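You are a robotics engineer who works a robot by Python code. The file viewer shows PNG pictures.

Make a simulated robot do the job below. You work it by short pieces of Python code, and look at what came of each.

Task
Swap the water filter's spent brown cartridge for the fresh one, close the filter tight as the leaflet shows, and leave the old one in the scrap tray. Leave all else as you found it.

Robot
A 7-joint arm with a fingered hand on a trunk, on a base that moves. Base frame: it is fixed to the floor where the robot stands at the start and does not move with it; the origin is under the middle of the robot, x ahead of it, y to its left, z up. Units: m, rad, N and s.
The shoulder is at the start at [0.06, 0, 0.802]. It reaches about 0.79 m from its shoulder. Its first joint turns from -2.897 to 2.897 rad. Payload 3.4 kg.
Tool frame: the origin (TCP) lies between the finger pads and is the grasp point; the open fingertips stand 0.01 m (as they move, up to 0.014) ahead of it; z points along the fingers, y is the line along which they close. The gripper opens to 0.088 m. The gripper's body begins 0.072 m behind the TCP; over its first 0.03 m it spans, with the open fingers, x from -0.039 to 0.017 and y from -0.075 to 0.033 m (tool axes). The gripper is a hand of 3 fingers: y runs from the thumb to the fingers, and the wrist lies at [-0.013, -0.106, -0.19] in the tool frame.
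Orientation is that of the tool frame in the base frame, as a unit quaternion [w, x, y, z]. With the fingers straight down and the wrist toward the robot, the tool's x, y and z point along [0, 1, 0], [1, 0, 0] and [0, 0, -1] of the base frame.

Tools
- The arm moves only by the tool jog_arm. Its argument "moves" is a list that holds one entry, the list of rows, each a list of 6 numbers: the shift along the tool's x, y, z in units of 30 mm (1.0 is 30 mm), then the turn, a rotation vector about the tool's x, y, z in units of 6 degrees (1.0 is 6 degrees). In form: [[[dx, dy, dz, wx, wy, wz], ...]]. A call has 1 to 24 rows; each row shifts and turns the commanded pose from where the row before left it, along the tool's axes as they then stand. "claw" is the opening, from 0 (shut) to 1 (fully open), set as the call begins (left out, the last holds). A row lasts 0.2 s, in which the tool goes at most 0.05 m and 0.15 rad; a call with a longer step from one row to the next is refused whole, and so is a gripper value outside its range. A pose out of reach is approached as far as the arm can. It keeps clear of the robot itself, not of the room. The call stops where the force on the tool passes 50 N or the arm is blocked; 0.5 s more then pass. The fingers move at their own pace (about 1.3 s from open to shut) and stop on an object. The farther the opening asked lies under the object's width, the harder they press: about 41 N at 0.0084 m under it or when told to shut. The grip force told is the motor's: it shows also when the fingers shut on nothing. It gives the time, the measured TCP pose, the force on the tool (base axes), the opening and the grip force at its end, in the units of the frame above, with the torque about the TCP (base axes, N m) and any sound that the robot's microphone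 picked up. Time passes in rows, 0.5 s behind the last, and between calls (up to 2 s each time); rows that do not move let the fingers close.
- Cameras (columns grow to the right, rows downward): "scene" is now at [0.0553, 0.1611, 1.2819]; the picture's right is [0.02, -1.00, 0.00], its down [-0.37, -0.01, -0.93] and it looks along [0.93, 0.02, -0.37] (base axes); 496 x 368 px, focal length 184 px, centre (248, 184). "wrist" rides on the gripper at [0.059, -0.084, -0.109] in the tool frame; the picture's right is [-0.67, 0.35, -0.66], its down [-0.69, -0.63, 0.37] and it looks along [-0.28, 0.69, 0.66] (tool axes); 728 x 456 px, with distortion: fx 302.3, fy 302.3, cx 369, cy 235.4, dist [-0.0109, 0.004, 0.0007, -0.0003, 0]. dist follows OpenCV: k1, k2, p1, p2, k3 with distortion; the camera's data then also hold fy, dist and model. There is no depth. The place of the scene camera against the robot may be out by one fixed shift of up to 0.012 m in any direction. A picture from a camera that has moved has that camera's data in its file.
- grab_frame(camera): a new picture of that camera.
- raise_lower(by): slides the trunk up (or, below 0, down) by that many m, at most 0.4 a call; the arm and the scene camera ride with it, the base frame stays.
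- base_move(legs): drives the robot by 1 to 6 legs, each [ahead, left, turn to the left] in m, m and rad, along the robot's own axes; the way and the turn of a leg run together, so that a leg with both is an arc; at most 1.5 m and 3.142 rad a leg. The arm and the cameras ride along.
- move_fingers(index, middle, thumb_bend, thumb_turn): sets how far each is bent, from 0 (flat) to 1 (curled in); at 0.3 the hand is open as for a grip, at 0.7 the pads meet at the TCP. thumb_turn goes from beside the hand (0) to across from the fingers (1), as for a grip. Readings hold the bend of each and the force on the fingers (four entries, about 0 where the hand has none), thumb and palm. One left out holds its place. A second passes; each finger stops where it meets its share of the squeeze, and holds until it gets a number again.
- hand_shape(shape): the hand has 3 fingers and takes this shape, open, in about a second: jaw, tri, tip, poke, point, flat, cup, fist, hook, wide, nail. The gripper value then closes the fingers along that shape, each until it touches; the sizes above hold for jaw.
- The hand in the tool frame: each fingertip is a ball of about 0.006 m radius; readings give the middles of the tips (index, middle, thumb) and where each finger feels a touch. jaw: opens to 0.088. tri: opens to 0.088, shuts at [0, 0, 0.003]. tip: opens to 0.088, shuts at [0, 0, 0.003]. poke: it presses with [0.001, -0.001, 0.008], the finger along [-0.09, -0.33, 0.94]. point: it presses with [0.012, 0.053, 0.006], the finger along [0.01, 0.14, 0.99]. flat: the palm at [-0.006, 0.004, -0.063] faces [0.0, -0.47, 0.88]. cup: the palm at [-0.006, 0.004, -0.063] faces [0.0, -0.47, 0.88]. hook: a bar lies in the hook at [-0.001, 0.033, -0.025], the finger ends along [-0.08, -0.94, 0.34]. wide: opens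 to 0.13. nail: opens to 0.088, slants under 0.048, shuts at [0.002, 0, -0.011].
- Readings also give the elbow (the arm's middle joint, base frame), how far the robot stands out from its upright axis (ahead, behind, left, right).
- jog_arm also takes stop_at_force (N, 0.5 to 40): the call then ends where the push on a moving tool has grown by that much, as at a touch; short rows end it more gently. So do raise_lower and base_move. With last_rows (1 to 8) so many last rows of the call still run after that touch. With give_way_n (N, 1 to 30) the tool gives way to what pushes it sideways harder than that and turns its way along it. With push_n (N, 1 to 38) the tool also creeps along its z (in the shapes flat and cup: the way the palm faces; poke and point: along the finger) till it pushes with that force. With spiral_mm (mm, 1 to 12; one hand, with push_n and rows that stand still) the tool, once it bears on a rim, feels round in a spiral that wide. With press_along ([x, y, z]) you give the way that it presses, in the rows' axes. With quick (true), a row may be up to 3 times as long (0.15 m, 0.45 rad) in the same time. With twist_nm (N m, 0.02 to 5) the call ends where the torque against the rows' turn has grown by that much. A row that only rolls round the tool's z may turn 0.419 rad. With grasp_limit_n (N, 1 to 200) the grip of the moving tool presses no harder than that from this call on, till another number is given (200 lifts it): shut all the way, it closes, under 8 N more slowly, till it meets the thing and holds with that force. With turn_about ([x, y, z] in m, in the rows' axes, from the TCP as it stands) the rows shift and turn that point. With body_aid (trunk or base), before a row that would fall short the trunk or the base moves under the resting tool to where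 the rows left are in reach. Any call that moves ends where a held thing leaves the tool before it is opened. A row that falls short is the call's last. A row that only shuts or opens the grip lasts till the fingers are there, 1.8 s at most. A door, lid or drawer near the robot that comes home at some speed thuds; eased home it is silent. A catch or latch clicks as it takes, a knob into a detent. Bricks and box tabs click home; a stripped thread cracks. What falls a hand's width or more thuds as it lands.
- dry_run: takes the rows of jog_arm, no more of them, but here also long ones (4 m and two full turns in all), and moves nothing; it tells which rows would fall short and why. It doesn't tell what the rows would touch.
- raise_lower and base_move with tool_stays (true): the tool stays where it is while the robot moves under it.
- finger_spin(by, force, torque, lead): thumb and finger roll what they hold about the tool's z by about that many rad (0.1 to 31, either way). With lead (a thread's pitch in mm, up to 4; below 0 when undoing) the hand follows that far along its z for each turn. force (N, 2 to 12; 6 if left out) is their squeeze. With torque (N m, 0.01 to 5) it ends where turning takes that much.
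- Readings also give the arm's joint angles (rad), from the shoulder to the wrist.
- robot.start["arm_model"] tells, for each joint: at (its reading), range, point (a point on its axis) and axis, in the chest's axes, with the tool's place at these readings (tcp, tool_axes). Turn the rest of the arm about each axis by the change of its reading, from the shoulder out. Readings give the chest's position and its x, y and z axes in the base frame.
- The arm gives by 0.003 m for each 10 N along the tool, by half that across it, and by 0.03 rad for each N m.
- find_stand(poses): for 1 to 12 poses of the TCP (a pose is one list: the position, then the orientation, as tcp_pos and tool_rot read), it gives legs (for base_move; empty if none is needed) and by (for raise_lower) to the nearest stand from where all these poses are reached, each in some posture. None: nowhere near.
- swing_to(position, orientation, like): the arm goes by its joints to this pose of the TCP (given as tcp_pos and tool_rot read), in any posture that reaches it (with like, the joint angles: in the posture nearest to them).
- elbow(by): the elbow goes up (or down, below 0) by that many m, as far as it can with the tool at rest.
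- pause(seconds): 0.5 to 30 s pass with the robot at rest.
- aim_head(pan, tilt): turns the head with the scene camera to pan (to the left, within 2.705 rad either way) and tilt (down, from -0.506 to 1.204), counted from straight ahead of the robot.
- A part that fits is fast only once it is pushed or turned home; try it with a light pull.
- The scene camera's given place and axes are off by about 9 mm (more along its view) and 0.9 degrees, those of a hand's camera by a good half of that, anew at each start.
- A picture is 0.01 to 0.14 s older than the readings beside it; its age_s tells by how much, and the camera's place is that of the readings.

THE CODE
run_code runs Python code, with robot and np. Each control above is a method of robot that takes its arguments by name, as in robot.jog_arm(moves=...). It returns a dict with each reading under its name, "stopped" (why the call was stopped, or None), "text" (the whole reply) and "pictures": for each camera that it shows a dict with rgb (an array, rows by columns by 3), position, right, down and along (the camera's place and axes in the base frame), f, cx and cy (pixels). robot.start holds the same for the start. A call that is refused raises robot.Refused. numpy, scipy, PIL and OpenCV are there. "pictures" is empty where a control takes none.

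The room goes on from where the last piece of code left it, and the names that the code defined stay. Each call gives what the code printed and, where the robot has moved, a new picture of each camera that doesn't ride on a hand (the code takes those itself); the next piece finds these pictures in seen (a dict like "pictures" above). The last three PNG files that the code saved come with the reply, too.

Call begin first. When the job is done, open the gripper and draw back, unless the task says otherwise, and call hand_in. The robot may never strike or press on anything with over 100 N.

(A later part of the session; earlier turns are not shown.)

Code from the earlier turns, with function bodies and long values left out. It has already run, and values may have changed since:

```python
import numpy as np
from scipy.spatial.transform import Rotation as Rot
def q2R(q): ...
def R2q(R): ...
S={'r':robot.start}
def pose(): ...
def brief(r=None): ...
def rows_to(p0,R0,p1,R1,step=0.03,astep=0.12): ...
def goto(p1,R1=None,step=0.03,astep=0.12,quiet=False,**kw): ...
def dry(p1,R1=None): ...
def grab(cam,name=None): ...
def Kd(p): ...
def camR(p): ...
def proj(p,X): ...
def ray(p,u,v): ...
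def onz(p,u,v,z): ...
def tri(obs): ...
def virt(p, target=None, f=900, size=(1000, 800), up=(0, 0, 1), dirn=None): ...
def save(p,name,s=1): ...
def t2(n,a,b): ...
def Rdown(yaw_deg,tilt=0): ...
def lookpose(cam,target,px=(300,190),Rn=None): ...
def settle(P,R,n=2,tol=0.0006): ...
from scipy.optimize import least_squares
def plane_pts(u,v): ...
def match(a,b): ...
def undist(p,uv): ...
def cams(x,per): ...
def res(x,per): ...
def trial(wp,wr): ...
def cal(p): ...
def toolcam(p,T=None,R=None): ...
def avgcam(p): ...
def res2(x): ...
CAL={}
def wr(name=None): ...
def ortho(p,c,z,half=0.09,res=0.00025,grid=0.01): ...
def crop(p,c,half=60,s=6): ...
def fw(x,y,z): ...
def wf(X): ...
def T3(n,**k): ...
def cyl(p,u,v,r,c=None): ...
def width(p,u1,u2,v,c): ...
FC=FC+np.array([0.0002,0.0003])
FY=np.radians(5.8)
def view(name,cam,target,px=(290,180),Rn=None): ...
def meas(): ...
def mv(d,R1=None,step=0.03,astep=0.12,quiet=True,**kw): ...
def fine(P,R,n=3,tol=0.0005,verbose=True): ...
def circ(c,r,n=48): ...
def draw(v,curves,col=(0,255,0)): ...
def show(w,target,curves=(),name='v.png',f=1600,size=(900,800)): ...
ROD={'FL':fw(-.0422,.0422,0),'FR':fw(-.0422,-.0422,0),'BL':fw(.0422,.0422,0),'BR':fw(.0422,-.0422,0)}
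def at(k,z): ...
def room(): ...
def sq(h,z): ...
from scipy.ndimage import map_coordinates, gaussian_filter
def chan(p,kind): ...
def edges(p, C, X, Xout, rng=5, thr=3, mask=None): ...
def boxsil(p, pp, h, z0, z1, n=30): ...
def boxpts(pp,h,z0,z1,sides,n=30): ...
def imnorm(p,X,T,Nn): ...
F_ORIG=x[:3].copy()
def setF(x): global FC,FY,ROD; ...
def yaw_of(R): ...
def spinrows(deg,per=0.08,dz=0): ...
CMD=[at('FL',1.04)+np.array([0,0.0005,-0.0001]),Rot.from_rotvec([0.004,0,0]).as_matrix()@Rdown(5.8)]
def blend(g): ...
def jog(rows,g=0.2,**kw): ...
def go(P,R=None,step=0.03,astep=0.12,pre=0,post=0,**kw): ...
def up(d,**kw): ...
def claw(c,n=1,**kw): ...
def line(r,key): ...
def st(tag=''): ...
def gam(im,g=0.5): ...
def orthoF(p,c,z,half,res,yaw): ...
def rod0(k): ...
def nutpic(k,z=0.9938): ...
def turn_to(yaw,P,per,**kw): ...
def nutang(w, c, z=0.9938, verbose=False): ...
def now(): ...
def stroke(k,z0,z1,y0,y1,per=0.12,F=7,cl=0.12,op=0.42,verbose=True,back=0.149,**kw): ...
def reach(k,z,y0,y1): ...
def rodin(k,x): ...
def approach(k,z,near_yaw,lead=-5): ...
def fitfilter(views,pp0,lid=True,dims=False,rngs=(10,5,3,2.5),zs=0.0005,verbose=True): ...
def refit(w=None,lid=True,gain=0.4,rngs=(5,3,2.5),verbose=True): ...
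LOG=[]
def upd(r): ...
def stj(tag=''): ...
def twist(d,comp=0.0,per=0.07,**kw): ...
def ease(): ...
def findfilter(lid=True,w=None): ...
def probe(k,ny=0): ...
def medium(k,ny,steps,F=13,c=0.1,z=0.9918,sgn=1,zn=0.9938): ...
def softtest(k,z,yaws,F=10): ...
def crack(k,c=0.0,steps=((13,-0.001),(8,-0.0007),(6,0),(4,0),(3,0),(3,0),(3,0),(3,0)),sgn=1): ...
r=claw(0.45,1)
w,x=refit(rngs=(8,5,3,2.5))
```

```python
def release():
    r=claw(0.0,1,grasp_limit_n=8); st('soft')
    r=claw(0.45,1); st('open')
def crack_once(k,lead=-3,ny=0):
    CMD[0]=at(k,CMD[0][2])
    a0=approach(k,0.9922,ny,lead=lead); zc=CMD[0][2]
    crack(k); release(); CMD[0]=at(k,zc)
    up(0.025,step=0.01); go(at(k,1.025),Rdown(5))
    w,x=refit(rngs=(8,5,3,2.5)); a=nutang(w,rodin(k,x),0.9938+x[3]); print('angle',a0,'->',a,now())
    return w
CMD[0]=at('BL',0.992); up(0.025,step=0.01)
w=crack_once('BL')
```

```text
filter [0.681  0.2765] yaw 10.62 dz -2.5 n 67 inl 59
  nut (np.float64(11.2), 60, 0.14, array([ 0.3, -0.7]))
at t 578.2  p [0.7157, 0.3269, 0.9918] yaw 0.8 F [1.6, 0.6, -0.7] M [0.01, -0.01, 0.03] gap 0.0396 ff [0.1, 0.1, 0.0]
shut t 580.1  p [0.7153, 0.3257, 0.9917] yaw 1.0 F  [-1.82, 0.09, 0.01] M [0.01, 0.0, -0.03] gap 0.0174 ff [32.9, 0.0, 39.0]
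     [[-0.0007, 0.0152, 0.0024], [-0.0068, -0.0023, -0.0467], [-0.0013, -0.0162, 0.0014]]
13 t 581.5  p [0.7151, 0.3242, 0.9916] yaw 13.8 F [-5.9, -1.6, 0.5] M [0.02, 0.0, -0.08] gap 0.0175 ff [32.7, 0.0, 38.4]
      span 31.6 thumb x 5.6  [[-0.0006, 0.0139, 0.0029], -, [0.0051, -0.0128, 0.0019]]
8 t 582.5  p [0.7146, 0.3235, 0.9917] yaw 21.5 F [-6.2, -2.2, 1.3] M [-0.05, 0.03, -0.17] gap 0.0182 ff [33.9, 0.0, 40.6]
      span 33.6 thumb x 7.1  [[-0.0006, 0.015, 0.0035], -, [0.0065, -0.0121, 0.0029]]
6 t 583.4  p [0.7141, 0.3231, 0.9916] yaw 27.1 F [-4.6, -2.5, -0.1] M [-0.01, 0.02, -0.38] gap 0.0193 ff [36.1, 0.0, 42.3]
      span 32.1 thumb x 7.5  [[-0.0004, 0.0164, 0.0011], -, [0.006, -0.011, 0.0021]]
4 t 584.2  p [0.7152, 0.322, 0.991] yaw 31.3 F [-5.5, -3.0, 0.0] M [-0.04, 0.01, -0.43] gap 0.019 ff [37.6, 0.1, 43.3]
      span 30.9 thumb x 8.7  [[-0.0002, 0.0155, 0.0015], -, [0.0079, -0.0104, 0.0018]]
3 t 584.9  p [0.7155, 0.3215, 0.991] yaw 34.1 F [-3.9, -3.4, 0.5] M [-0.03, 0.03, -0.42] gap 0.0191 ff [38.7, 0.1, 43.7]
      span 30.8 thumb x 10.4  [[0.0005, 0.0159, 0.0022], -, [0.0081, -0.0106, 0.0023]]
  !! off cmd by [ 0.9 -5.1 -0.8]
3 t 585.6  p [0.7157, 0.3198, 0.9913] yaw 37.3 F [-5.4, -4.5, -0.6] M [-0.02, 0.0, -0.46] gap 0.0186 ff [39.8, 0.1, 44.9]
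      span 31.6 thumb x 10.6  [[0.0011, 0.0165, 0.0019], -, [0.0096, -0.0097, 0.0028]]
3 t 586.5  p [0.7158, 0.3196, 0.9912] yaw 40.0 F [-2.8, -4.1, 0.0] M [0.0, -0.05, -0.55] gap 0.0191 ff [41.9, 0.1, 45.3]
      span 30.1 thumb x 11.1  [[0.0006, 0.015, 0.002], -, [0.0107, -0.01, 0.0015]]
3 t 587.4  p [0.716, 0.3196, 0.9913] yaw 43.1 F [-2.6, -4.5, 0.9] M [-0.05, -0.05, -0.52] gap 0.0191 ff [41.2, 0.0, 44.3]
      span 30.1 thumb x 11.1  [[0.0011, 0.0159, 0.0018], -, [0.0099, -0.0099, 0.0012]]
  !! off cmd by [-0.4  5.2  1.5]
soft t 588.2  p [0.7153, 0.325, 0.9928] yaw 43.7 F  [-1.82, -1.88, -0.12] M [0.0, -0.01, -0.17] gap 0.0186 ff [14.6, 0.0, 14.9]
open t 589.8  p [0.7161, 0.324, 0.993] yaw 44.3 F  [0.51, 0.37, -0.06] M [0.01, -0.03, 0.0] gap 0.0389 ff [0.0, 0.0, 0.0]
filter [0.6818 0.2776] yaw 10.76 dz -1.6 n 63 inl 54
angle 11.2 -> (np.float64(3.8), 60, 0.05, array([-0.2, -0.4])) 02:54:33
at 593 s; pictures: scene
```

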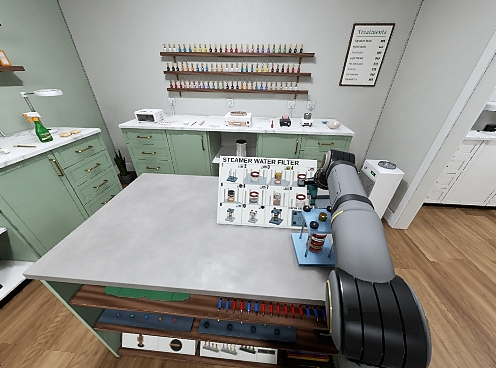

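```python
def angs(views,pp=None,zs=None):
    global FY
    keep=FY; out={k:[] for k in ROD}
    for w in views:
        x=fitfilter([w],pp if pp is not None else [*FC,keep],rngs=(5,3,2.5),verbose=False); FY=x[2]
        for k in ROD:
            try: a=nutang(w,rodin(k,x),(zs or {}).get(k,0.9938)+x[3])
            except Exception: a=None
            if a and a[1]>40 and a[2]<0.13: out[k].append(float(a[0]))
    FY=keep
    for k in out: print(k,out[k])
angs([CAL[n] for n in ['c2','c4','c5','c6','c7','c8','c9','c11']],F_ORIG)
vs=[]
for dx,dy,yw in [(-0.06,-0.03,10),(0.0,-0.05,10),(-0.02,0.0,40)]:
    go(fw(dx,dy,1.06),Rdown(yw)); vs.append(wr())
print('now'); angs(vs,zs={'FL':0.996})
x=fitfilter(vs,[*FC,FY],rngs=(5,3,2.5)); setF(x)
save(np.hstack([gam(orthoF(vs[0],ROD[k],0.9938,0.02,0.000125,FY)) for k in ROD]),'m.png')
```

```text
FL [5.8, 5.9, 5.1]
FR [4.2, 5.9, 5.6]
BL [6.2, 6.4, 6.7, 6.3]
BR [3.9]
now
FL [31.6, 33.2]
FR [6.3, 6.9, 6.8]
BL [1.9, 2.9, 3.2]
BR [32.9, 32.8]
filter [0.6808 0.2771] yaw 11.06 dz 0.0 n 259 inl 192
at 597 s; pictures: scene, m.png
```

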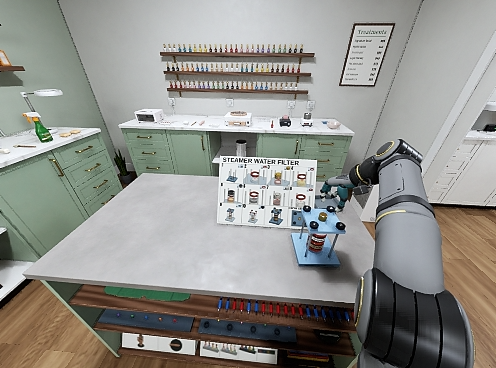

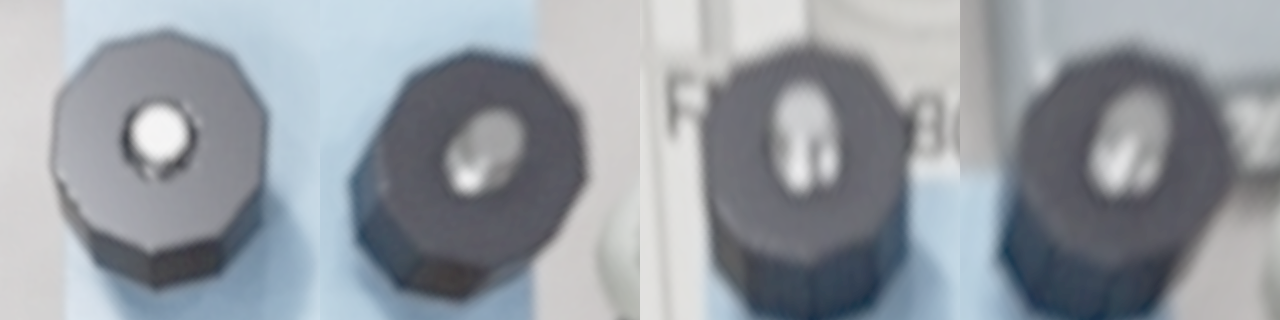

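```python
def medium(k,ny,steps,F=13,c=0.1,z=0.9922,sgn=1,zn=0.9938):
    a0=approach(k,z,ny,lead=-3*sgn)
    r=claw(c,2,grasp_limit_n=F); st('shut'); t=r['fingertips']; print('   span',round((t[0][1]-t[2][1])*1000,1))
    for d in steps:
        r=twist(sgn*d,0); t=r['fingertips']; w=wr(); a=nutang(w,ROD[k],zn)
        print('  tw',d,'F',r['ft_force'],'Mz',r['moment'][2],'span',round((t[0][1]-t[2][1])*1000,1),'thx',t[2][0],'ang',a and a[0],a and a[3],r['stopped'] or '')
        if r['stopped'] or np.linalg.norm(r['ft_force'])>7 or abs(t[2][0])>0.0065: break
    if F>10: claw(c,1,grasp_limit_n=6)
    claw(0.45,1); st('open'); CMD[0]=at(k,z)
    up(0.025,step=0.01); go(at(k,1.025),Rdown(5))
    w,x=refit(); print('  after',nutang(w,rodin(k,x),zn+x[3]))
medium('BL',-10,[14,10,10,10,15,15],F=15)
```

```text
filter [0.6804 0.2766] yaw 10.37 dz -1.2 n 74 inl 57
  nut (np.float64(2.3), 68, 0.11, array([0.1, 0. ]))
at t 602.4  p [0.7148, 0.3267, 0.9917] yaw -7.4 F [0.5, 0.0, 1.1] M [0.0, 0.0, 0.01] gap 0.0389 ff [0.0, 0.1, 0.1]
shut t 604.1  p [0.7131, 0.3235, 0.9906] yaw -8.0 F  [0.34, -2.68, 0.1] M [0.04, 0.02, -0.16] gap 0.0151 ff [28.0, 0.0, 12.3]
   span 25.0
  !! off cmd by [-0.9 -7.  -0.6]
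  tw 14 F [-0.6, -11.8, 1.3] Mz -0.57 span 26.5 thx 0.0012 ang 17.4 [-0.3 -0. ] 
  !! off cmd by [-0.2  6.4  1.5]
open t 608.0  p [0.7143, 0.3261, 0.9938] yaw 6.5 F  [-1.89, 0.94, -0.23] M [-0.05, 0.02, 0.01] gap 0.0415 ff [0.1, 0.0, 0.0]
filter [0.6831 0.2774] yaw 12.7 dz -2.2 n 62 inl 50
  after (np.float64(21.3), 63, 0.11, array([ 0.1, -0.5]))
at 610 s; pictures: scene
```

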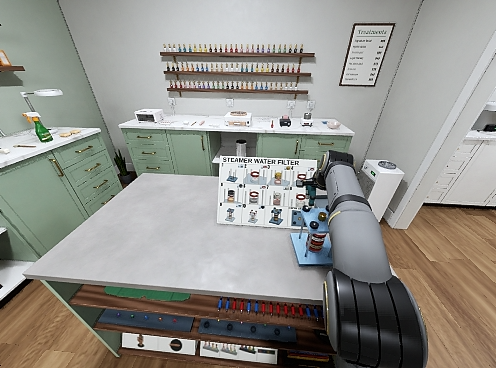

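```python
w,x=refit(); 
medium('BL',-30,[20,20,20,20],F=8)
medium('BR',-30,[15,15,20,20,15],F=8); print(now())
```

```text
filter [0.6832 0.2773] yaw 12.73 dz -2.3 n 60 inl 49
filter [0.6817 0.2791] yaw 12.33 dz -0.6 n 69 inl 58
  nut (np.float64(20.6), 58, 0.07, array([-0.1, -0.1]))
at t 614.2  p [0.713, 0.3274, 0.9932] yaw -25.5 F [0.4, -0.3, 1.0] M [0.0, 0.04, 0.01] gap 0.0399 ff [0.0, 0.0, 0.0]
shut t 615.6  p [0.7127, 0.3256, 0.9922] yaw -25.1 F  [-0.18, -1.65, 1.24] M [-0.03, -0.02, 0.02] gap 0.0195 ff [7.1, 0.0, 6.0]
   span 29.3
  tw 20 F [1.1, -4.3, 2.8] Mz -0.01 span 26.4 thx -0.0009 ang 0.2 [-1.7  1.4] 
  tw 20 F [3.2, -3.9, 1.0] Mz -0.02 span 25.4 thx -0.0013 ang 21.3 [-0.8  2.8] 
  tw 20 F [3.3, -5.0, 2.6] Mz -0.2 span 27.1 thx 0.0009 ang 24.6 [0.3 1.4] 
  tw 20 F [10.2, -1.9, 0.4] Mz -0.09 span 21.4 thx -0.0026 ang 25.0 [-1.  -0.5] 
open t 625.0  p [0.7177, 0.3257, 0.9908] yaw 54.5 F  [1.17, -0.07, -0.07] M [0.0, 0.02, -0.05] gap 0.0395 ff [0.0, 0.1, 0.0]
filter [0.6831 0.2801] yaw 15.52 dz -1.9 n 61 inl 50
  after (np.float64(0.3), 61, 0.07, array([-0.1, -0.5]))
filter [  52.3853 -184.9605] yaw 91.15 dz 0.0 n 22 inl 18
  nut None
Traceback (most recent call last):
  File "code65", line 4, in <module>
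    medium('BR',-30,[15,15,20,20,15],F=8); print(now())
    ~~~~~~^^^^^^^^^^^^^^^^^^^^^^^^^^^^^^^
  File "code64", line 3, in medium
    a0=approach(k,z,ny,lead=-3*sgn)
  File "code50", line 16, in approach
    flat=np.degrees(FY)+a[0]+18+lead; flat=near_yaw+((flat-near_yaw+18)%36-18)
                        ~^^^
TypeError: 'NoneType' object is not subscriptable
at 631 s; pictures: scene
```

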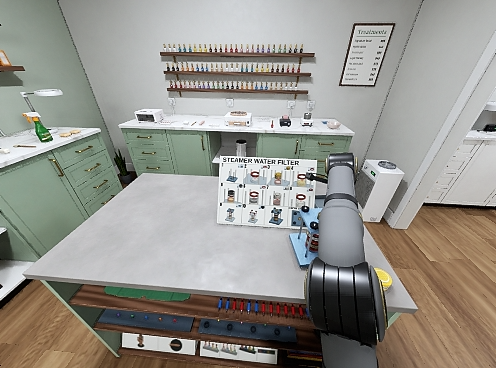

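```python
def survey(lid=True,zs=None,ang=True,z=1.05):
    if CMD[0][2]<z-0.02: go(at(CMD[0],z-0.015),step=0.012)
    go(fw(-0.05,-0.035,z),Rdown(np.degrees(FY)))
    w=wr(); x=fitfilter([w],[*FC,FY],lid=lid,rngs=(8,5,3,2.5),verbose=False)
    if S['inl']<(75 if lid else 40) or np.linalg.norm(x[:2]-FC)>0.03: w,x=findfilter(lid,w)
    else:
        moved=np.linalg.norm(x[:2]-FC)>0.002 or abs(x[2]-FY)>0.01
        old=np.r_[FC,FY]; setF(old+(1 if moved else 0.5)*(x[:3]-old))
        print('filter',x[:2].round(4),np.degrees(x[2]).round(2),'dz',round(x[3]*1000,1),'inl',S['inl'],'MOVED' if moved else '','from first',((x[:2]-F_ORIG[:2])*1000).round(0))
    A={}
    if ang:
        for k in ROD:
            try: a=nutang(w,rodin(k,x),(zs or NZ).get(k,0.9938)+x[3])
            except Exception: a=None
            A[k]=None if a is None else float(a[0])
        print('  angles',A)
    S['A']=A; return w,x
NZ={'FL':0.996}
w,x=survey(); st()
v=show(w,fw(0,0,0.93),[circ(at(k,NZ.get(k,0.9938)),0.0132) for k in ROD],f=700,size=(700,650))
```

```text
filter [0.6819 0.2817] 15.9 dz -0.1 inl 101 MOVED from first [  3. -15.]
  angles {'FL': 30.9, 'FR': 6.1, 'BL': 31.7, 'BR': 33.3}
 t 633.6  p [0.6364, 0.2327, 1.0513] yaw 11.2 F [0.0, -0.2, 0.7] M [0.02, 0.01, 0.0] gap 0.0396 ff [0.1, 0.1, 0.1]
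at 634 s; pictures: scene, v.png
```

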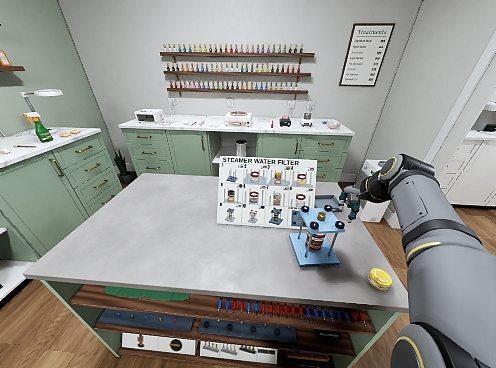

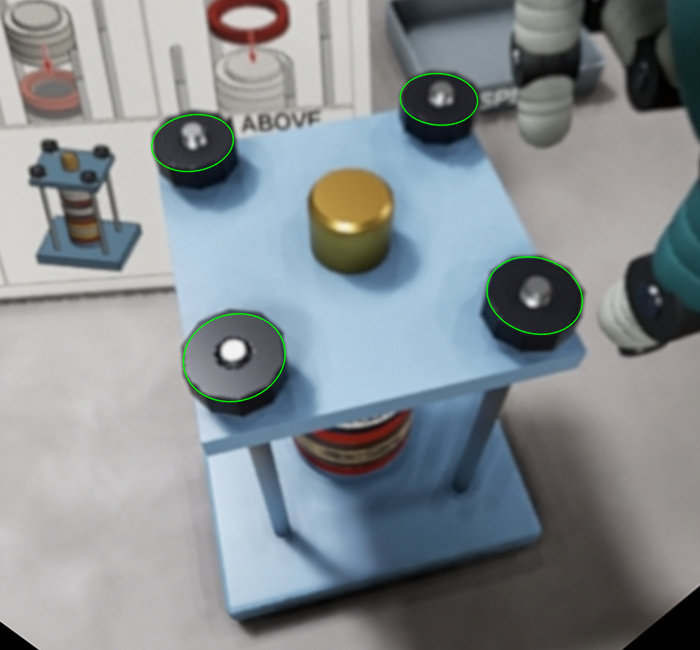

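```python
def approach(k,z,near_yaw,lead=-3):
    a=S['A'].get(k); a=0 if a is None else a
    flat=np.degrees(FY)+a+18+lead; flat=near_yaw+((flat-near_yaw+18)%36-18)
    go(at(k,max(CMD[0][2],z+0.03)),Rdown(flat),step=0.025,claw=0.45); go(at(k,z+0.012),step=0.015); go(at(k,z),step=0.005); st('at')
def medium(k,ny,steps,F=8,c=0.12,z=0.9924,sgn=1,zn=0.9938):
    approach(k,z,ny,lead=-3*sgn)
    r=claw(c,2,grasp_limit_n=F); st('shut'); t=r['fingertips']; print('   span',round((t[0][1]-t[2][1])*1000,1))
    for d in steps:
        r=twist(sgn*d,0); t=r['fingertips']; w=wr()
        try: a=nutang(w,ROD[k],zn)
        except Exception: a=None
        print('  tw',d,'F',r['ft_force'],'Mz',r['moment'][2],'span',round((t[0][1]-t[2][1])*1000,1),'thx',t[2][0],'ang',a and a[0],a and a[3],r['stopped'] or '')
        if r['stopped'] or np.linalg.norm(r['ft_force'])>7 or abs(t[2][0])>0.0065: break
    if F>10: claw(c,1,grasp_limit_n=6)
    claw(0.45,1); st('open'); CMD[0]=at(k,z)
    return survey()
medium('BR',-20,[15,15,15,20]);
def crack_once(k,lead=-2,ny=0,z=0.9922):
    approach(k,z,ny,lead=lead)
    crack(k); release(); CMD[0]=at(k,z)
    return survey()
crack_once('FR'); print(now())
```

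```text
!! off cmd by [-3.7  3.4  0. ]
  !! off cmd by [ 2.2 -5.3  1.1]
at t 637.5  p [0.7337, 0.2546, 0.9899] yaw -7.9 F [0.7, -0.4, 0.0] M [0.02, 0.04, 0.02] gap 0.0396 ff [0.0, 0.1, 0.0]
shut t 639.2  p [0.7348, 0.2566, 0.991] yaw -7.9 F  [-0.55, 1.11, 0.64] M [0.04, 0.04, -0.01] gap 0.017 ff [6.4, 0.1, 7.4]
   span 26.8
  tw 15 F [-3.0, 3.8, 0.6] Mz -0.01 span 26.4 thx 0.0036 ang 23.4 [-1.4 -0.9] 
  tw 15 F [-2.9, 2.4, 0.0] Mz -0.04 span 25.7 thx 0.0044 ang 33.6 [ 0.3 -1.7] 
  tw 15 F [-4.0, 1.4, 1.3] Mz 0.03 span 26.8 thx 0.0042 ang 16.0 [-0.6 -1. ] 
  tw 20 F [-3.6, 1.9, 4.3] Mz 0.0 span 28.1 thx 0.0015 ang 2.6 [-1.2 -1.3] 
open t 646.5  p [0.7346, 0.2545, 0.9905] yaw 57.0 F  [-1.33, 0.18, 0.51] M [0.0, -0.02, -0.02] gap 0.0399 ff [0.1, 0.1, 0.0]
  !! off cmd by [  0.5   2.7 -18.1]
filter [0.6827 0.2805] 15.5 dz -1.3 inl 87  from first [  4. -16.]
  angles {'FL': 31.4, 'FR': 7.0, 'BL': 30.6, 'BR': 4.2}
at t 653.0  p [0.6528, 0.2277, 0.9929] yaw 3.1 F [-0.2, -0.8, -1.0] M [0.02, -0.02, 0.03] gap 0.0399 ff [0.0, 0.0, 0.1]
shut t 654.8  p [0.6505, 0.2268, 0.9929] yaw 3.1 F  [-0.48, 0.0, -0.02] M [-0.01, -0.01, 0.02] gap 0.0203 ff [33.3, 0.0, 36.4]
     [[-0.0001, 0.0185, 0.003], [-0.007, -0.0025, -0.0452], [0.0, -0.0155, 0.0027]]
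13 t 656.1  p [0.6522, 0.2247, 0.9935] yaw 15.5 F [-6.8, -4.3, 0.6] M [-0.03, 0.0, -0.07] gap 0.0205 ff [30.8, 0.0, 37.3]
      span 32.4 thumb x 3.7  [[0.0005, 0.0142, 0.0017], -, [0.0043, -0.011, 0.0022]]
8 t 657.1  p [0.652, 0.2238, 0.9926] yaw 23.8 F [-4.0, -4.3, -0.5] M [-0.02, -0.03, -0.19] gap 0.0205 ff [33.1, 0.0, 38.1]
      span 31.7 thumb x 7.2  [[0.0001, 0.0146, 0.0021], -, [0.0054, -0.0115, 0.0011]]
6 t 658.0  p [0.6523, 0.2237, 0.9924] yaw 28.8 F [-3.9, -3.1, 1.1] M [-0.01, 0.0, -0.38] gap 0.021 ff [36.7, 0.0, 40.9]
      span 31.7 thumb x 7.2  [[0.0003, 0.015, 0.0018], -, [0.006, -0.0103, 0.0008]]
4 t 659.2 stopped in row 1: the held thing left the tool; the commanded pose is now the measured one p [0.653, 0.2276, 0.998] yaw 33.7 F [-0.8, -0.5, 14.4] M [-0.26, 0.3, 0.01] gap 0.0052 ff [19.2, 0.0, 0.1]
      span -16.2 thumb x -4.7  [[0.0073, -0.0173, -0.0013], -, -]
soft t 659.9 stopped in row 1: the held thing left the tool; the commanded pose is now the measured one p [0.6552, 0.2272, 1.0006] yaw 33.5 F  [2.16, 3.55, 17.68] M [-0.01, -0.04, -0.01] gap 0.0 ff [6.3, 0.0, 0.0]
open t 662.6  p [0.6533, 0.225, 1.0014] yaw 33.5 F  [-0.3, -0.7, 2.22] M [-0.05, 0.08, 0.02] gap 0.04 ff [0.0, 0.1, 6.2]
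  !! off cmd by [ 2.7 -3.2  8.2]
filter [0.6738 0.2701] 6.43 dz -0.2 inl 94 from first place [ -5. -27.]
  angles {'FL': 31.4, 'FR': 7.4, 'BL': 30.8, 'BR': 2.7}
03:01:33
at 665 s; pictures: scene
```

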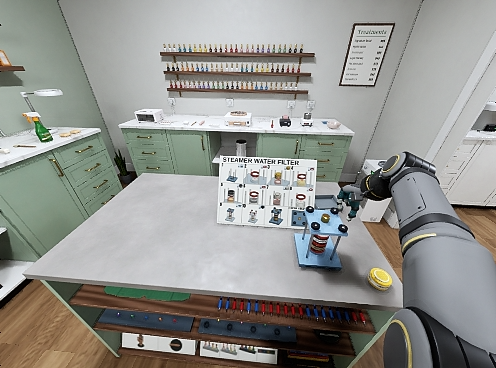

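```python
medium('FR',-10,[15,12,12,15,15],F=10);
```

```text
at t 668.7  p [0.6369, 0.2251, 0.9914] yaw -7.1 F [0.0, 0.0, 0.5] M [0.03, 0.0, -0.02] gap 0.0387 ff [0.0, 0.0, 0.0]
shut t 670.0  p [0.6378, 0.225, 0.991] yaw -7.1 F  [1.18, -0.32, 0.16] M [-0.02, -0.03, 0.03] gap 0.0194 ff [9.8, 0.0, 7.5]
   span 31.9
  tw 15 F [1.6, -2.7, 0.9] Mz -0.08 span 29.0 thx 0.0033 ang 7.5 [-1.2  0.8] 
  tw 12 F [1.8, 3.4, -1.4] Mz -0.09 span 27.7 thx 0.0021 ang 7.6 [-0.2 -0.5] 
  !! off cmd by [-2.7  4.5  0.1]
  tw 12 F [-0.9, 7.5, 0.9] Mz -0.07 span 26.0 thx 0.0021 ang 7.5 [ 0.5 -1. ] 
open t 676.1  p [0.6355, 0.229, 0.9919] yaw 32.0 F  [-0.73, 1.45, -0.18] M [0.0, 0.0, -0.01] gap 0.0396 ff [0.1, 0.0, 0.0]
filter [0.6739 0.271 ] 6.6 dz -0.0 inl 97  from first [ -5. -26.]
  angles {'FL': 31.9, 'FR': 7.4, 'BL': 29.9, 'BR': 3.6}
at 679 s; pictures: scene
```

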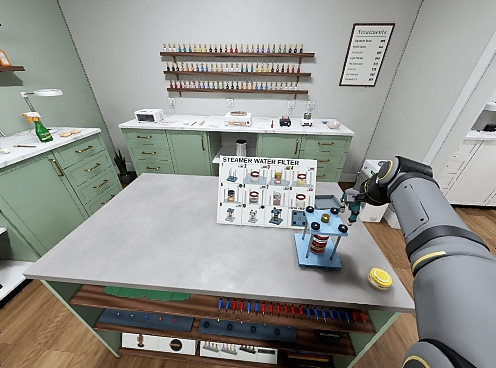

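```python
def jog(rows,g=0.2,**kw):
    for i in range(0,len(rows),24):
        part=rows[i:i+24]
        r=upd(robot.jog_arm(moves=[[[float(a) for a in x] for x in part]],**kw))
        for x in part:
            CMD[0]=CMD[0]+CMD[1]@np.array(x[:3])*0.03; CMD[1]=CMD[1]@Rot.from_rotvec(np.array(x[3:])*np.radians(6)).as_matrix()
        e=pose()[0]-CMD[0]
        if r['stopped'] or 'push_n' in kw or 'give_way_n' in kw or 'short' in r['text']:
            if 'short' in r['text']: print('  !! ',[l for l in r['text'].split('\n') if 'short' in l])
            blend(1)
        elif np.linalg.norm(e)>0.004: print('  (off cmd by',(e*1000).round(1),')'); blend(g/2)
        else: blend(g)
        if r['stopped']: break
    return r
print([l for t in LOG for l in t.split('\n') if 'short' in l][:5])
r=upd(robot.base_move(legs=[[0.035,-0.02,0]])); print(r['robot x, y, heading'],r['stopped']); blend(1)
r=upd(robot.raise_lower(by=0.02)); blend(1); stj()
survey(); survey()
w,x=crack_once('FR',z=0.9905,ny=-5); print(now())
```

```text
['out of reach, approached as far as the arm can: row 3 (row 3: the arm is stretched; short by 0.004 m and 0.0 rad)']
[0.173, 0.2517, 0.108] None
 t 680.9  p [0.665, 0.2155, 1.0694] yaw 6.6 F [0.1, 0.0, 0.7] M [-0.01, -0.01, 0.01] gap 0.04 ff [0.0, 0.0, 0.0]
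      J [-0.103, -0.04, -0.408, 1.557, 0.199, 1.011, -0.368] chest [0.1764, 0.2541, 0.9478] None
filter [0.6744 0.2706] 6.39 dz 0.4 inl 93  from first [ -4. -26.]
  angles {'FL': 31.0, 'FR': 5.9, 'BL': 30.3, 'BR': 4.1}
filter [0.6746 0.2706] 6.32 dz 0.5 inl 95  from first [ -4. -26.]
  angles {'FL': 31.0, 'FR': 6.0, 'BL': 30.5, 'BR': 3.5}
at t 686.1  p [0.6383, 0.2236, 0.9906] yaw -7.5 F [0.2, -0.6, 1.0] M [0.0, 0.0, -0.01] gap 0.04 ff [0.0, 0.1, 0.1]
shut t 687.9  p [0.6361, 0.2232, 0.9909] yaw -7.5 F  [-0.16, -1.03, 2.16] M [-0.05, -0.28, -0.11] gap 0.0093 ff [33.6, 0.0, 39.2]
     [[0.0006, 0.0141, 0.0038], [-0.0076, -0.004, -0.044], [-0.0016, -0.0108, 0.0012]]
13 t 689.3  p [0.6362, 0.222, 0.9908] yaw 4.9 F [-6.3, -2.9, 4.7] M [-0.06, -0.24, -0.2] gap 0.0088 ff [31.4, 0.0, 36.9]
      span 24.9 thumb x 3.1  [[0.0003, 0.0157, 0.0038], -, [0.0029, -0.0112, 0.0027]]
8 t 690.3  p [0.6361, 0.2212, 0.9898] yaw 13.2 F [-5.5, -4.2, 3.8] M [0.05, -0.21, 0.04] gap 0.0088 ff [31.4, 0.1, 37.3]
      span 23.2 thumb x 8.1  [[0.0001, 0.0154, 0.0043], -, [0.0085, -0.0113, 0.0022]]
6 t 691.3  p [0.6365, 0.2207, 0.9902] yaw 19.1 F [-5.7, -6.4, 4.0] M [-0.02, -0.16, -0.02] gap 0.0089 ff [31.6, 0.1, 37.5]
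      span 22.8 thumb x 10.0  [[-0.0012, 0.015, 0.0037], -, [0.0096, -0.0097, 0.0022]]
4 t 692.4  p [0.6361, 0.2216, 0.991] yaw 23.1 F [-4.6, -3.7, 4.2] M [0.21, -0.11, -0.15] gap 0.0088 ff [1.7, 0.0, 0.0]
      span 14.7 thumb x 18.6  [[0.0019, 0.0063, 0.0021], -, -]
soft t 693.3  p [0.64, 0.2217, 0.9915] yaw 22.7 F  [-0.08, -0.87, 5.7] M [0.38, 0.22, -0.31] gap 0.0063 ff [40.0, 0.0, 17.2]
open t 695.4  p [0.6374, 0.2231, 0.9933] yaw 22.3 F  [0.18, -0.54, 5.45] M [0.0, 0.02, -0.02] gap 0.0412 ff [0.0, 0.0, 0.0]
  (off cmd by [ 1.8 -5.2 -0.5] )
filter [0.6751 0.271 ] 6.4 dz -0.0 inl 94  from first [ -4. -26.]
  angles {'FL': 31.2, 'FR': 10.8, 'BL': 31.4, 'BR': 3.8}
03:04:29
at 698 s; pictures: scene
```

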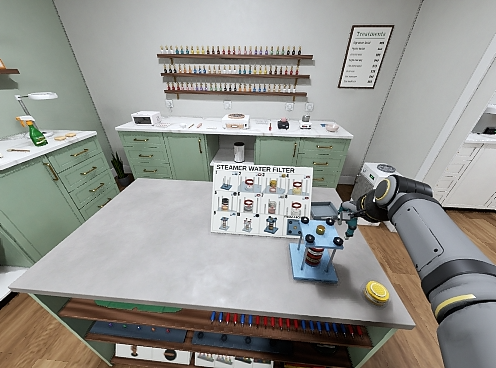

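```python
def brisk(k,ny,d=30,F=16,c=0.1,z=0.992,sgn=1,per=0.14,comp=-0.001):
    approach(k,z,ny,lead=-2*sgn)
    r=claw(c,2,grasp_limit_n=F); st('shut'); t=r['fingertips']; print('   span',round((t[0][1]-t[2][1])*1000,1))
    r=twist(sgn*d,sgn*comp,per=per); t=r['fingertips']; st('tw'); print('   span',round((t[0][1]-t[2][1])*1000,1),t[0],t[2])
    if F>10: claw(c,1,grasp_limit_n=6)
    claw(0.45,1); st('open'); CMD[0]=at(k,z)
    return survey()
for i in range(2): brisk('FR',-5)
```

```text
at t 701.2  p [0.6369, 0.2232, 0.993] yaw -2.8 F [-0.4, 0.5, -0.2] M [0.03, 0.01, 0.01] gap 0.0409 ff [0.0, 0.0, 0.0]
shut t 702.8  p [0.6376, 0.2237, 0.9922] yaw -3.0 F  [0.67, -0.57, 0.3] M [-0.01, -0.04, -0.08] gap 0.0232 ff [14.5, 0.0, 13.6]
   span 33.7
tw t 704.3  p [0.6371, 0.2247, 0.9916] yaw 27.0 F [-0.9, 3.7, -1.5] M [0.01, -0.05, -0.12] gap 0.021 ff [13.9, 0.1, 15.6]
   span 32.0 [0.0012, 0.0164, 0.0029] [0.0053, -0.0156, 0.0025]
open t 707.6  p [0.637, 0.2257, 0.993] yaw 27.0 F  [-0.4, 0.95, 0.07] M [0.0, 0.0, 0.02] gap 0.04 ff [0.0, 0.0, 0.0]
filter [0.6752 0.2697] 6.47 dz -0.3 inl 89  from first [ -4. -27.]
  angles {'FL': 31.9, 'FR': 11.3, 'BL': 33.2, 'BR': 4.1}
at t 713.8  p [0.6383, 0.2232, 0.9918] yaw -2.3 F [-0.6, 0.7, 0.0] M [0.0, 0.0, 0.02] gap 0.0399 ff [0.1, 0.0, 0.0]
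shut t 715.4  p [0.6379, 0.2237, 0.9913] yaw -2.1 F  [0.11, -0.08, 0.19] M [0.0, -0.01, 0.01] gap 0.0223 ff [14.0, 0.1, 13.9]
   span 33.1
tw t 716.8  p [0.6371, 0.2252, 0.9925] yaw 27.3 F [-1.8, 2.8, -1.2] M [0.01, 0.0, -0.07] gap 0.0212 ff [11.6, 0.0, 15.3]
   span 31.6 [0.0, 0.0155, 0.0028] [0.0061, -0.0161, 0.0023]
  (off cmd by [0.5 4.4 0.7] )
open t 719.4  p [0.638, 0.2238, 0.9931] yaw 27.5 F  [-0.95, 0.78, -0.01] M [0.0, 0.01, 0.0] gap 0.0377 ff [0.0, 0.1, 0.0]
filter [0.6751 0.2698] 6.37 dz 0.1 inl 90  from first [ -4. -27.]
  angles {'FL': 31.5, 'FR': 11.4, 'BL': 32.3, 'BR': 2.8}
at 722 s; pictures: scene
```

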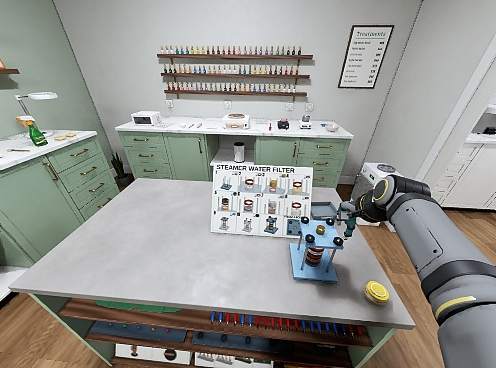

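```python
w,x=crack_once('FR',z=0.9914,ny=-5,lead=1); print(now())
```

```text
at t 725.2  p [0.6369, 0.2222, 0.9913] yaw 0.8 F [-0.7, -0.1, 0.3] M [0.02, -0.01, 0.02] gap 0.0382 ff [0.0, 0.0, 0.0]
shut t 726.9  p [0.6356, 0.2224, 0.9922] yaw 0.8 F  [-0.3, 0.11, 0.19] M [-0.04, -0.06, -0.03] gap 0.0132 ff [33.3, 0.0, 36.0]
     [[-0.0001, 0.0129, 0.0034], [-0.007, -0.003, -0.0471], [-0.0002, -0.0117, 0.0009]]
13 t 728.2  p [0.6369, 0.2205, 0.9901] yaw 13.6 F [-2.9, -3.2, 0.6] M [0.01, -0.07, -0.09] gap 0.0132 ff [32.7, 0.0, 34.7]
      span 25.3 thumb x 3.4  [[-0.0004, 0.0144, 0.0027], -, [0.0056, -0.0127, -0.0001]]
8 t 729.1  p [0.636, 0.2192, 0.9905] yaw 21.5 F [-3.3, -2.9, 0.8] M [-0.03, -0.05, -0.18] gap 0.0145 ff [34.2, 0.1, 38.2]
      span 26.6 thumb x 7.1  [[0.0001, 0.0154, 0.0028], -, [0.0057, -0.0114, 0.0009]]
6 t 730.0  p [0.6365, 0.2191, 0.9905] yaw 27.2 F [-4.1, -3.8, 0.2] M [-0.04, 0.02, -0.4] gap 0.0149 ff [37.1, 0.1, 41.3]
      span 26.6 thumb x 7.1  [[-0.0013, 0.0147, 0.0031], -, [0.0068, -0.0108, 0.0012]]
4 t 731.0  p [0.6378, 0.2184, 0.9916] yaw 31.2 F [-4.6, -3.2, 0.0] M [-0.03, -0.03, -0.5] gap 0.0151 ff [38.3, 0.1, 43.6]
      span 26.6 thumb x 7.8  [[-0.0009, 0.0143, 0.0036], -, [0.0069, -0.011, 0.0009]]
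3 t 731.8  p [0.6364, 0.2201, 0.9912] yaw 34.5 F [-5.7, -1.9, 0.7] M [0.12, 0.1, -0.17] gap 0.0139 ff [50.7, 0.0, 35.4]
      span 17.1 thumb x 7.9  [[0.0006, 0.0079, -0.0002], -, [0.0083, -0.0091, -0.0004]]
soft t 732.7  p [0.6367, 0.2194, 0.992] yaw 34.5 F  [-3.44, -1.1, 2.87] M [0.04, 0.09, -0.11] gap 0.0103 ff [8.7, 0.0, 0.1]
open t 735.5  p [0.6375, 0.2207, 0.9932] yaw 34.5 F  [-2.65, 0.22, 0.18] M [-0.02, 0.03, 0.03] gap 0.0401 ff [0.0, 0.0, 0.0]
filter [0.6749 0.2698] 6.69 dz 0.1 inl 94  from first [ -4. -27.]
  angles {'FL': 31.6, 'FR': 24.1, 'BL': 31.8, 'BR': 4.6}
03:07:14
at 738 s; pictures: scene
```

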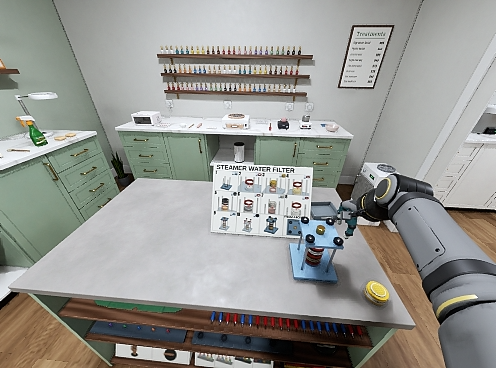

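```python
medium('FR',-30,[15,15,15,20,20],F=10); print(now())
```

```text
at t 742.3  p [0.6369, 0.2223, 0.9921] yaw -26.2 F [-0.3, -0.5, 0.5] M [0.01, 0.0, 0.05] gap 0.0402 ff [0.0, 0.0, 0.0]
shut t 743.6  p [0.6382, 0.2217, 0.992] yaw -26.4 F  [0.58, -0.92, 0.12] M [-0.04, -0.06, -0.04] gap 0.0209 ff [10.2, 0.0, 8.3]
   span 34.3
  tw 15 F [0.3, -1.2, 0.1] Mz -0.13 span 32.9 thx 0.0017 ang 27.0 [ 0.2 -0.1] 
  tw 15 F [2.0, -1.6, -0.3] Mz -0.23 span 33.6 thx 0.003 ang 26.9 [-0.8 -0.7] 
  (off cmd by [ 1.8 -4.9  0.1] )
  tw 15 F [4.1, -7.0, 0.2] Mz -0.12 span 30.3 thx -0.0034 ang 27.3 [-0.4 -0.7] 
  (off cmd by [ 2.1 -4.2 -0.7] )
open t 749.6  p [0.6397, 0.2188, 0.9916] yaw 18.1 F  [1.25, -1.79, 0.45] M [0.02, 0.04, 0.02] gap 0.0405 ff [0.1, 0.1, 0.1]
filter [0.6752 0.2695] 6.62 dz -0.1 inl 97  from first [ -4. -27.]
  angles {'FL': 31.8, 'FR': 24.8, 'BL': 31.7, 'BR': 3.1}
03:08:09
at 752 s; pictures: scene
```

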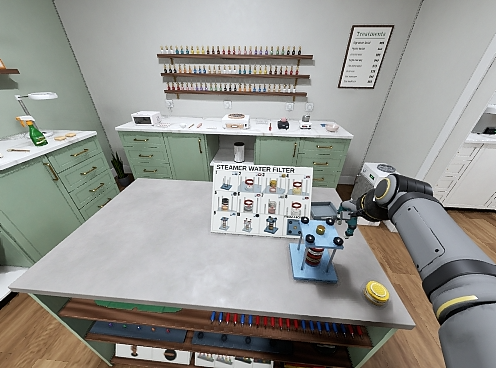

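```python
def firm(k,ny,steps=(13,8,6,6,6,6),F=25,c=0.1,z=0.9916,sgn=1,lead=1):
    approach(k,z,ny,lead=lead*sgn)
    r=claw(c,3,grasp_limit_n=F); st('shut'); t=r['fingertips']; span0=t[0][1]-t[2][1]; print('   span',round(span0*1000,1))
    for i,d in enumerate(steps):
        r=twist(sgn*d,-sgn*0.0008*(i<2)); t=r['fingertips']; span=t[0][1]-t[2][1]
        print('  tw',d,'F',r['ft_force'],'Mz',r['moment'][2],'span',round(span*1000,1),'thx',t[2][0],r['stopped'] or '')
        if r['stopped'] or np.linalg.norm(r['ft_force'])>10 or span<span0-0.004: break
    claw(c,1,grasp_limit_n=6)
    claw(0.45,1); st('open'); CMD[0]=at(k,z)
    return survey()
firm('FR',-20); print(now())
```

```text
at t 755.9  p [0.6386, 0.2238, 0.9934] yaw -21.3 F [-0.3, 0.6, 0.5] M [-0.04, 0.0, 0.0] gap 0.0398 ff [0.1, 0.1, 0.1]
shut t 757.2  p [0.6391, 0.2224, 0.9915] yaw -21.3 F  [0.43, -0.18, 0.21] M [0.0, -0.03, 0.03] gap 0.0188 ff [24.3, 0.0, 24.3]
   span 33.6
  tw 13 F [-0.1, -2.4, 0.7] Mz -0.06 span 32.9 thx 0.0034 
  tw 8 F [-2.1, -2.3, -0.8] Mz -0.22 span 32.6 thx 0.0054 
  tw 6 F [0.1, -3.0, 0.1] Mz -0.33 span 32.6 thx 0.0054 
  tw 6 F [-1.2, 4.8, -0.3] Mz -0.18 span 32.6 thx -0.0054 
  tw 6 F [-3.0, 3.9, -0.6] Mz -0.1 span 32.2 thx -0.0021 
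  tw 6 F [-0.1, 5.0, 0.1] Mz -0.11 span 32.6 thx 0.0002 
open t 765.6  p [0.6398, 0.221, 0.993] yaw 23.3 F  [-0.05, 1.09, 0.31] M [0.06, 0.03, -0.01] gap 0.0383 ff [0.0, 0.0, 0.1]
filter [0.6749 0.2699] 6.61 dz -0.3 inl 91  from first [ -4. -27.]
  angles {'FL': 31.4, 'FR': 20.6, 'BL': 31.4, 'BR': 4.7}
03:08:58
at 768 s; pictures: scene
```

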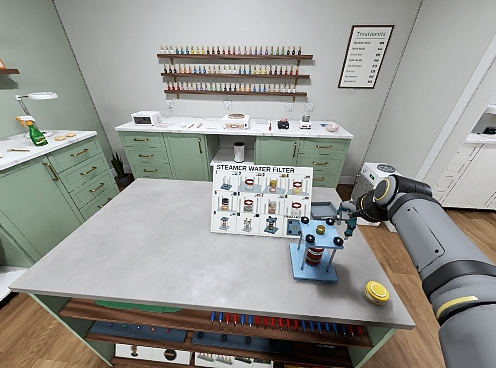

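```python
def nutfit(w,c,z):
    # returns z of top, angle, lateral offset, n
    C=chan(w,'dark'); cam=w['position']; va=np.arctan2(c[1]-cam[1],c[0]-cam[0]); e1=np.array([np.cos(va),np.sin(va),0]); e2=np.array([-e1[1],e1[0],0])
    th=va+np.radians(np.arange(-180,180,3.)); th=th[np.abs(np.cos(th-va))>0.25]; far=np.cos(th-va)>0
    d=np.c_[np.cos(th),np.sin(th),0*th]; y=np.array([z,0,0.1])
    for rng in (9,5,3):
        X=at(c,0)+y[1]*e2+0.0129*d+np.c_[0*th,0*th,np.where(far,y[0],y[0]-0.008)]
        n=imnorm(w,X,np.c_[-np.sin(th),np.cos(th),0*th],d); ok,u=edges(w,C,X,n,rng,thr=14)
        ii=u-2.5*n; ok&=-map_coordinates(C,[ii[:,1],ii[:,0]],order=1)<130
        if ok.sum()<15: return None
        W=np.array([ray(w,*uv) for uv in u[ok]]); fo=far[ok]
        def f(y):
            zz=np.where(fo,y[0],y[0]-0.008); P=cam+W*((zz-cam[2])/W[:,2])[:,None]
            q=P[:,:2]-c[:2]-y[1]*e2[:2]; r=np.hypot(*q.T); t=(np.arctan2(q[:,1],q[:,0])-y[2])%(np.pi/5)-np.pi/10
            return (r*np.cos(t)-0.0126)*1000
        s=min((least_squares(f,[y[0],y[1],a0],loss='cauchy',f_scale=0.2 if rng<9 else 0.6,x_scale=[.001,.001,.1]) for a0 in np.radians([0,12,24])),key=lambda s:s.cost); y=s.x
    return y[0],np.degrees(y[2]-FY)%36,y[1],int((np.abs(s.fun)<0.3).sum())
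def heights(w,x,keys=None,update=True):
    out={}
    for k in keys or ON:
        a=nutfit(w,rodin(k,x),NZ[k]+x[3])
        if a: out[k]=(round((a[0]-x[3])*1000,1),round(a[1],1),round(a[2]*1000,1),a[3])
    print('  heights',{k:tuple(map(float,v)) for k,v in out.items()}); return out
ON=['FL','FR','BL','BR']; NZ={'FL':0.996,'FR':0.994,'BL':0.994,'BR':0.994}
w=wr(); x=fitfilter([w],[*FC,FY],rngs=(5,3,2.5)); heights(w,x)
def run_nut(k,n,sgn=1,y0=-55,y1=75,F=5,cl=0.19,per=0.12,dzg=-0.0012,verbose=True):
    a,b=(y0,y1) if sgn>0 else (y1,y0); dz=sgn*0.00125*(y1-y0)/360
    z=NZ[k]+dzg
    go(at(k,max(CMD[0][2],z+0.025)),Rdown(a),step=0.025,astep=0.14,claw=0.42); go(at(k,z),step=0.008)
    for i in range(n):
        z=NZ[k]+dzg
        if i:
            r=turn_to(a,at(k,z),0.149,pre=1,claw=0.42)
            if r['stopped']: break
        r=claw(cl,1,grasp_limit_n=F); g0=r['finger_gap']
        r=turn_to(b,at(k,z+dz),per,g=0); NZ[k]+=dz*0.97; t=r['fingertips']
        if verbose: print('  ',i,'gap',g0,r['finger_gap'],'F',r['ft_force'],'Mz',r['moment'][2],'ff',[r['finger forces'][j] for j in (0,1,4)],'e',((pose()[0]-CMD[0])*1000).round(1),r['stopped'] or '')
        if r['stopped'] or np.linalg.norm(r['ft_force'])>9: break
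    claw(0.45,1)
upd(robot.hand_shape(shape='tri')); claw(0.42,1)
run_nut('FR',6); w,x=survey(ang=False); heights(w,x); print(NZ,now())
```

```text
filter [0.6749 0.2699] yaw 6.62 dz -0.2 n 102 inl 90
  heights {'FL': (998.2, 32.1, 0.0, 38.0), 'FR': (995.1, 24.5, -0.1, 43.0), 'BL': (995.2, 31.1, -0.3, 43.0), 'BR': (995.0, 1.7, -0.9, 24.0)}
   0 gap 0.023 0.0212 F [1.9, -0.4, 1.2] Mz -0.06 ff [2.6, 2.9, 4.4] e [ 1.4 -0.5 -2. ] 
   1 gap 0.0242 0.0219 F [3.5, 0.5, 0.3] Mz -0.11 ff [3.3, 2.9, 3.7] e [ 2.  -0.3 -1.8] 
  (off cmd by [ 3.7 -2.6 -1.9] )
   2 gap 0.0215 0.019 F [9.4, 1.7, 2.5] Mz -0.16 ff [5.8, 5.4, 3.6] e [ 3.7 -2.6 -1.9] 
  (off cmd by [ 4.4 -1.1 -1.2] )
filter [0.675  0.2696] 6.67 dz 0.5 inl 89  from first [ -4. -27.]
  heights {'FL': (998.0, 32.0, -0.1, 37.0), 'FR': (995.1, 24.1, -0.0, 45.0), 'BL': (995.3, 30.8, -0.3, 41.0), 'BR': (995.4, 11.0, 4.5, 24.0)}
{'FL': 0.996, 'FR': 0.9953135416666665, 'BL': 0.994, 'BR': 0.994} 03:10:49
at 808 s; pictures: scene
```

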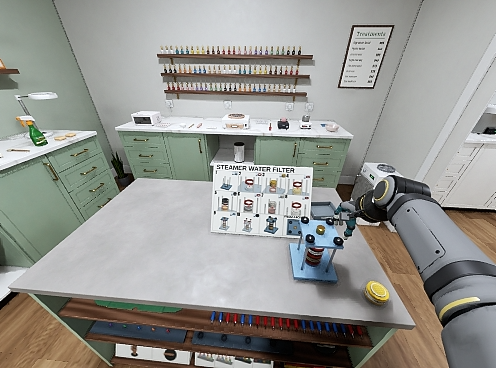

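```python
NZ['FR']=0.994; NZ['FL']=0.9968
upd(robot.hand_shape(shape='tip')); claw(0.45,1)
S['A']={'FR':24.4}
w,x=crack_once('FR',z=0.9914,ny=-5,lead=1); heights(w,x); print(now())
```

```text
at t 814.5  p [0.6369, 0.2212, 0.991] yaw -21.9 F [-0.7, 0.4, 0.7] M [0.02, 0.0, 0.03] gap 0.0384 ff [0.0, 0.1, 0.0]
shut t 816.8 stopped in row 3: the held thing left the tool; the commanded pose is now the measured one p [0.6373, 0.2194, 0.99] yaw -22.6 F  [-0.12, -5.31, 2.61] M [0.06, 0.06, 0.03] gap 0.0001 ff [24.6, 0.0, 17.3]
     [[0.0033, -0.004, 0.0004], [-0.0073, -0.0012, -0.0402], [-0.0034, 0.0072, -0.0024]]
  (off cmd by [ 2.4 -0.3 -3.9] )
13 t 818.3  p [0.6394, 0.2181, 0.9861] yaw -9.5 F [5.0, -1.0, -5.8] M [-0.02, -0.11, -0.05] gap 0.0001 ff [37.1, 0.0, 0.0]
      span -45.0 thumb x 0.3  [[0.006, -0.0184, -0.0068], -, -]
soft t 819.6  p [0.6381, 0.2184, 0.9885] yaw -9.4 F  [4.25, -4.14, -1.2] M [0.02, 0.01, 0.01] gap 0.0001 ff [1.1, 0.0, 0.0]
open t 821.3  p [0.6376, 0.2166, 0.9908] yaw -9.5 F  [1.09, -2.71, 3.65] M [0.04, 0.09, 0.15] gap 0.0397 ff [0.4, 0.0, 3.5]
  (off cmd by [-0.8 -5.6 -3.9] )
  (off cmd by [-1.1 -2.9 -3.2] )
filter [0.6564 0.2689] -7.35 dz 0.9 inl 73 from first place [-22. -28.]
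  angles {'FL': 31.2, 'FR': 31.5, 'BL': 31.4, 'BR': 2.0}
  heights {'FL': (997.1, 31.8, -0.4, 29.0), 'FR': (995.0, 31.1, -0.2, 38.0), 'BL': (994.7, 15.3, -0.2, 34.0), 'BR': (994.6, 1.3, 0.3, 35.0)}
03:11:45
at 824 s; pictures: scene
```

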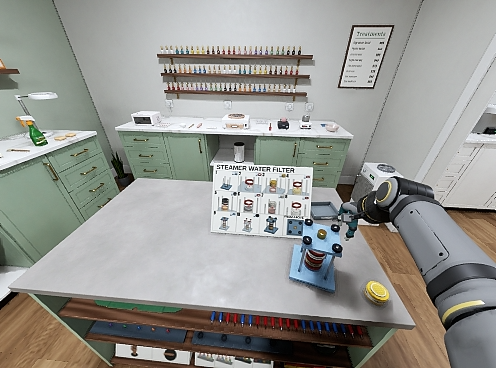

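```python
def firm(k,ny,steps=(13,8,6,6,6,6),F=20,c=0.12,z=0.9918,sgn=1,lead=0,stop_m=9):
    approach(k,z,ny,lead=lead*sgn)
    r=claw(c,2,grasp_limit_n=min(F,10))
    if F>10 and not r['stopped']: r=claw(c,2,grasp_limit_n=F)
    st('shut'); t=r['fingertips']; span0=t[0][1]-t[2][1]; print('   span',round(span0*1000,1))
    if not r['stopped'] and span0>0.022:
      for i,d in enumerate(steps):
        r=twist(sgn*d,-sgn*0.0008*(i<2)); t=r['fingertips']; span=t[0][1]-t[2][1]
        print('  tw',d,'F',r['ft_force'],'Mz',r['moment'][2],'span',round(span*1000,1),'thx',t[2][0],'ff',r['finger forces'][0],r['finger forces'][4],r['stopped'] or '')
        if r['stopped'] or np.linalg.norm(r['ft_force'])>10 or span<0.0225 or (F>20 and span<span0-0.004) or abs(r['moment'][2])>stop_m: break
    claw(c,1,grasp_limit_n=6)
    claw(0.45,1); st('open'); CMD[0]=at(k,z)
    return survey()
w,x=firm('FR',-10); heights(w,x); print(now())
```

```text
(off cmd by [-2.9 -3.7 -2.3] )
  (off cmd by [ 0.  -1.6 -4.8] )
at t 827.2  p [0.6085, 0.2295, 0.991] yaw 6.3 F [1.1, -0.2, 2.3] M [0.03, 0.12, -0.04] gap 0.0394 ff [0.1, 0.0, 0.1]
  (off cmd by [ 1.4 -5.8 -1. ] )
  (off cmd by [ 3.1 -4.6 -4. ] )
shut t 829.9  p [0.6121, 0.2273, 0.9876] yaw 6.2 F  [4.64, -8.11, 5.04] M [0.04, -0.02, -0.03] gap 0.0081 ff [38.3, 0.1, 7.7]
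   span -6.9
  (off cmd by [ 2.3 -4.7 -2. ] )
  (off cmd by [ 2.2 -5.5 -0.6] )
open t 833.7  p [0.6112, 0.2264, 0.991] yaw 6.3 F  [4.12, -0.99, 3.41] M [-0.02, 0.03, 0.01] gap 0.041 ff [0.1, 0.1, 0.1]
  (off cmd by [-0.6 -2.7 -3.1] )
  (off cmd by [-0.5 -3.1 -4.7] )
filter [0.6514 0.2667] -11.94 dz 0.2 inl 101 MOVED from first [-27. -30.]
  angles {'FL': 31.9, 'FR': 36.0, 'BL': 31.7, 'BR': 3.8}
  heights {'FL': (997.5, 32.0, -0.2, 39.0), 'FR': (995.1, 0.6, -0.0, 43.0), 'BL': (994.6, 31.3, -0.4, 38.0), 'BR': (994.6, 3.3, 0.2, 41.0)}
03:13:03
at 836 s; pictures: scene
```

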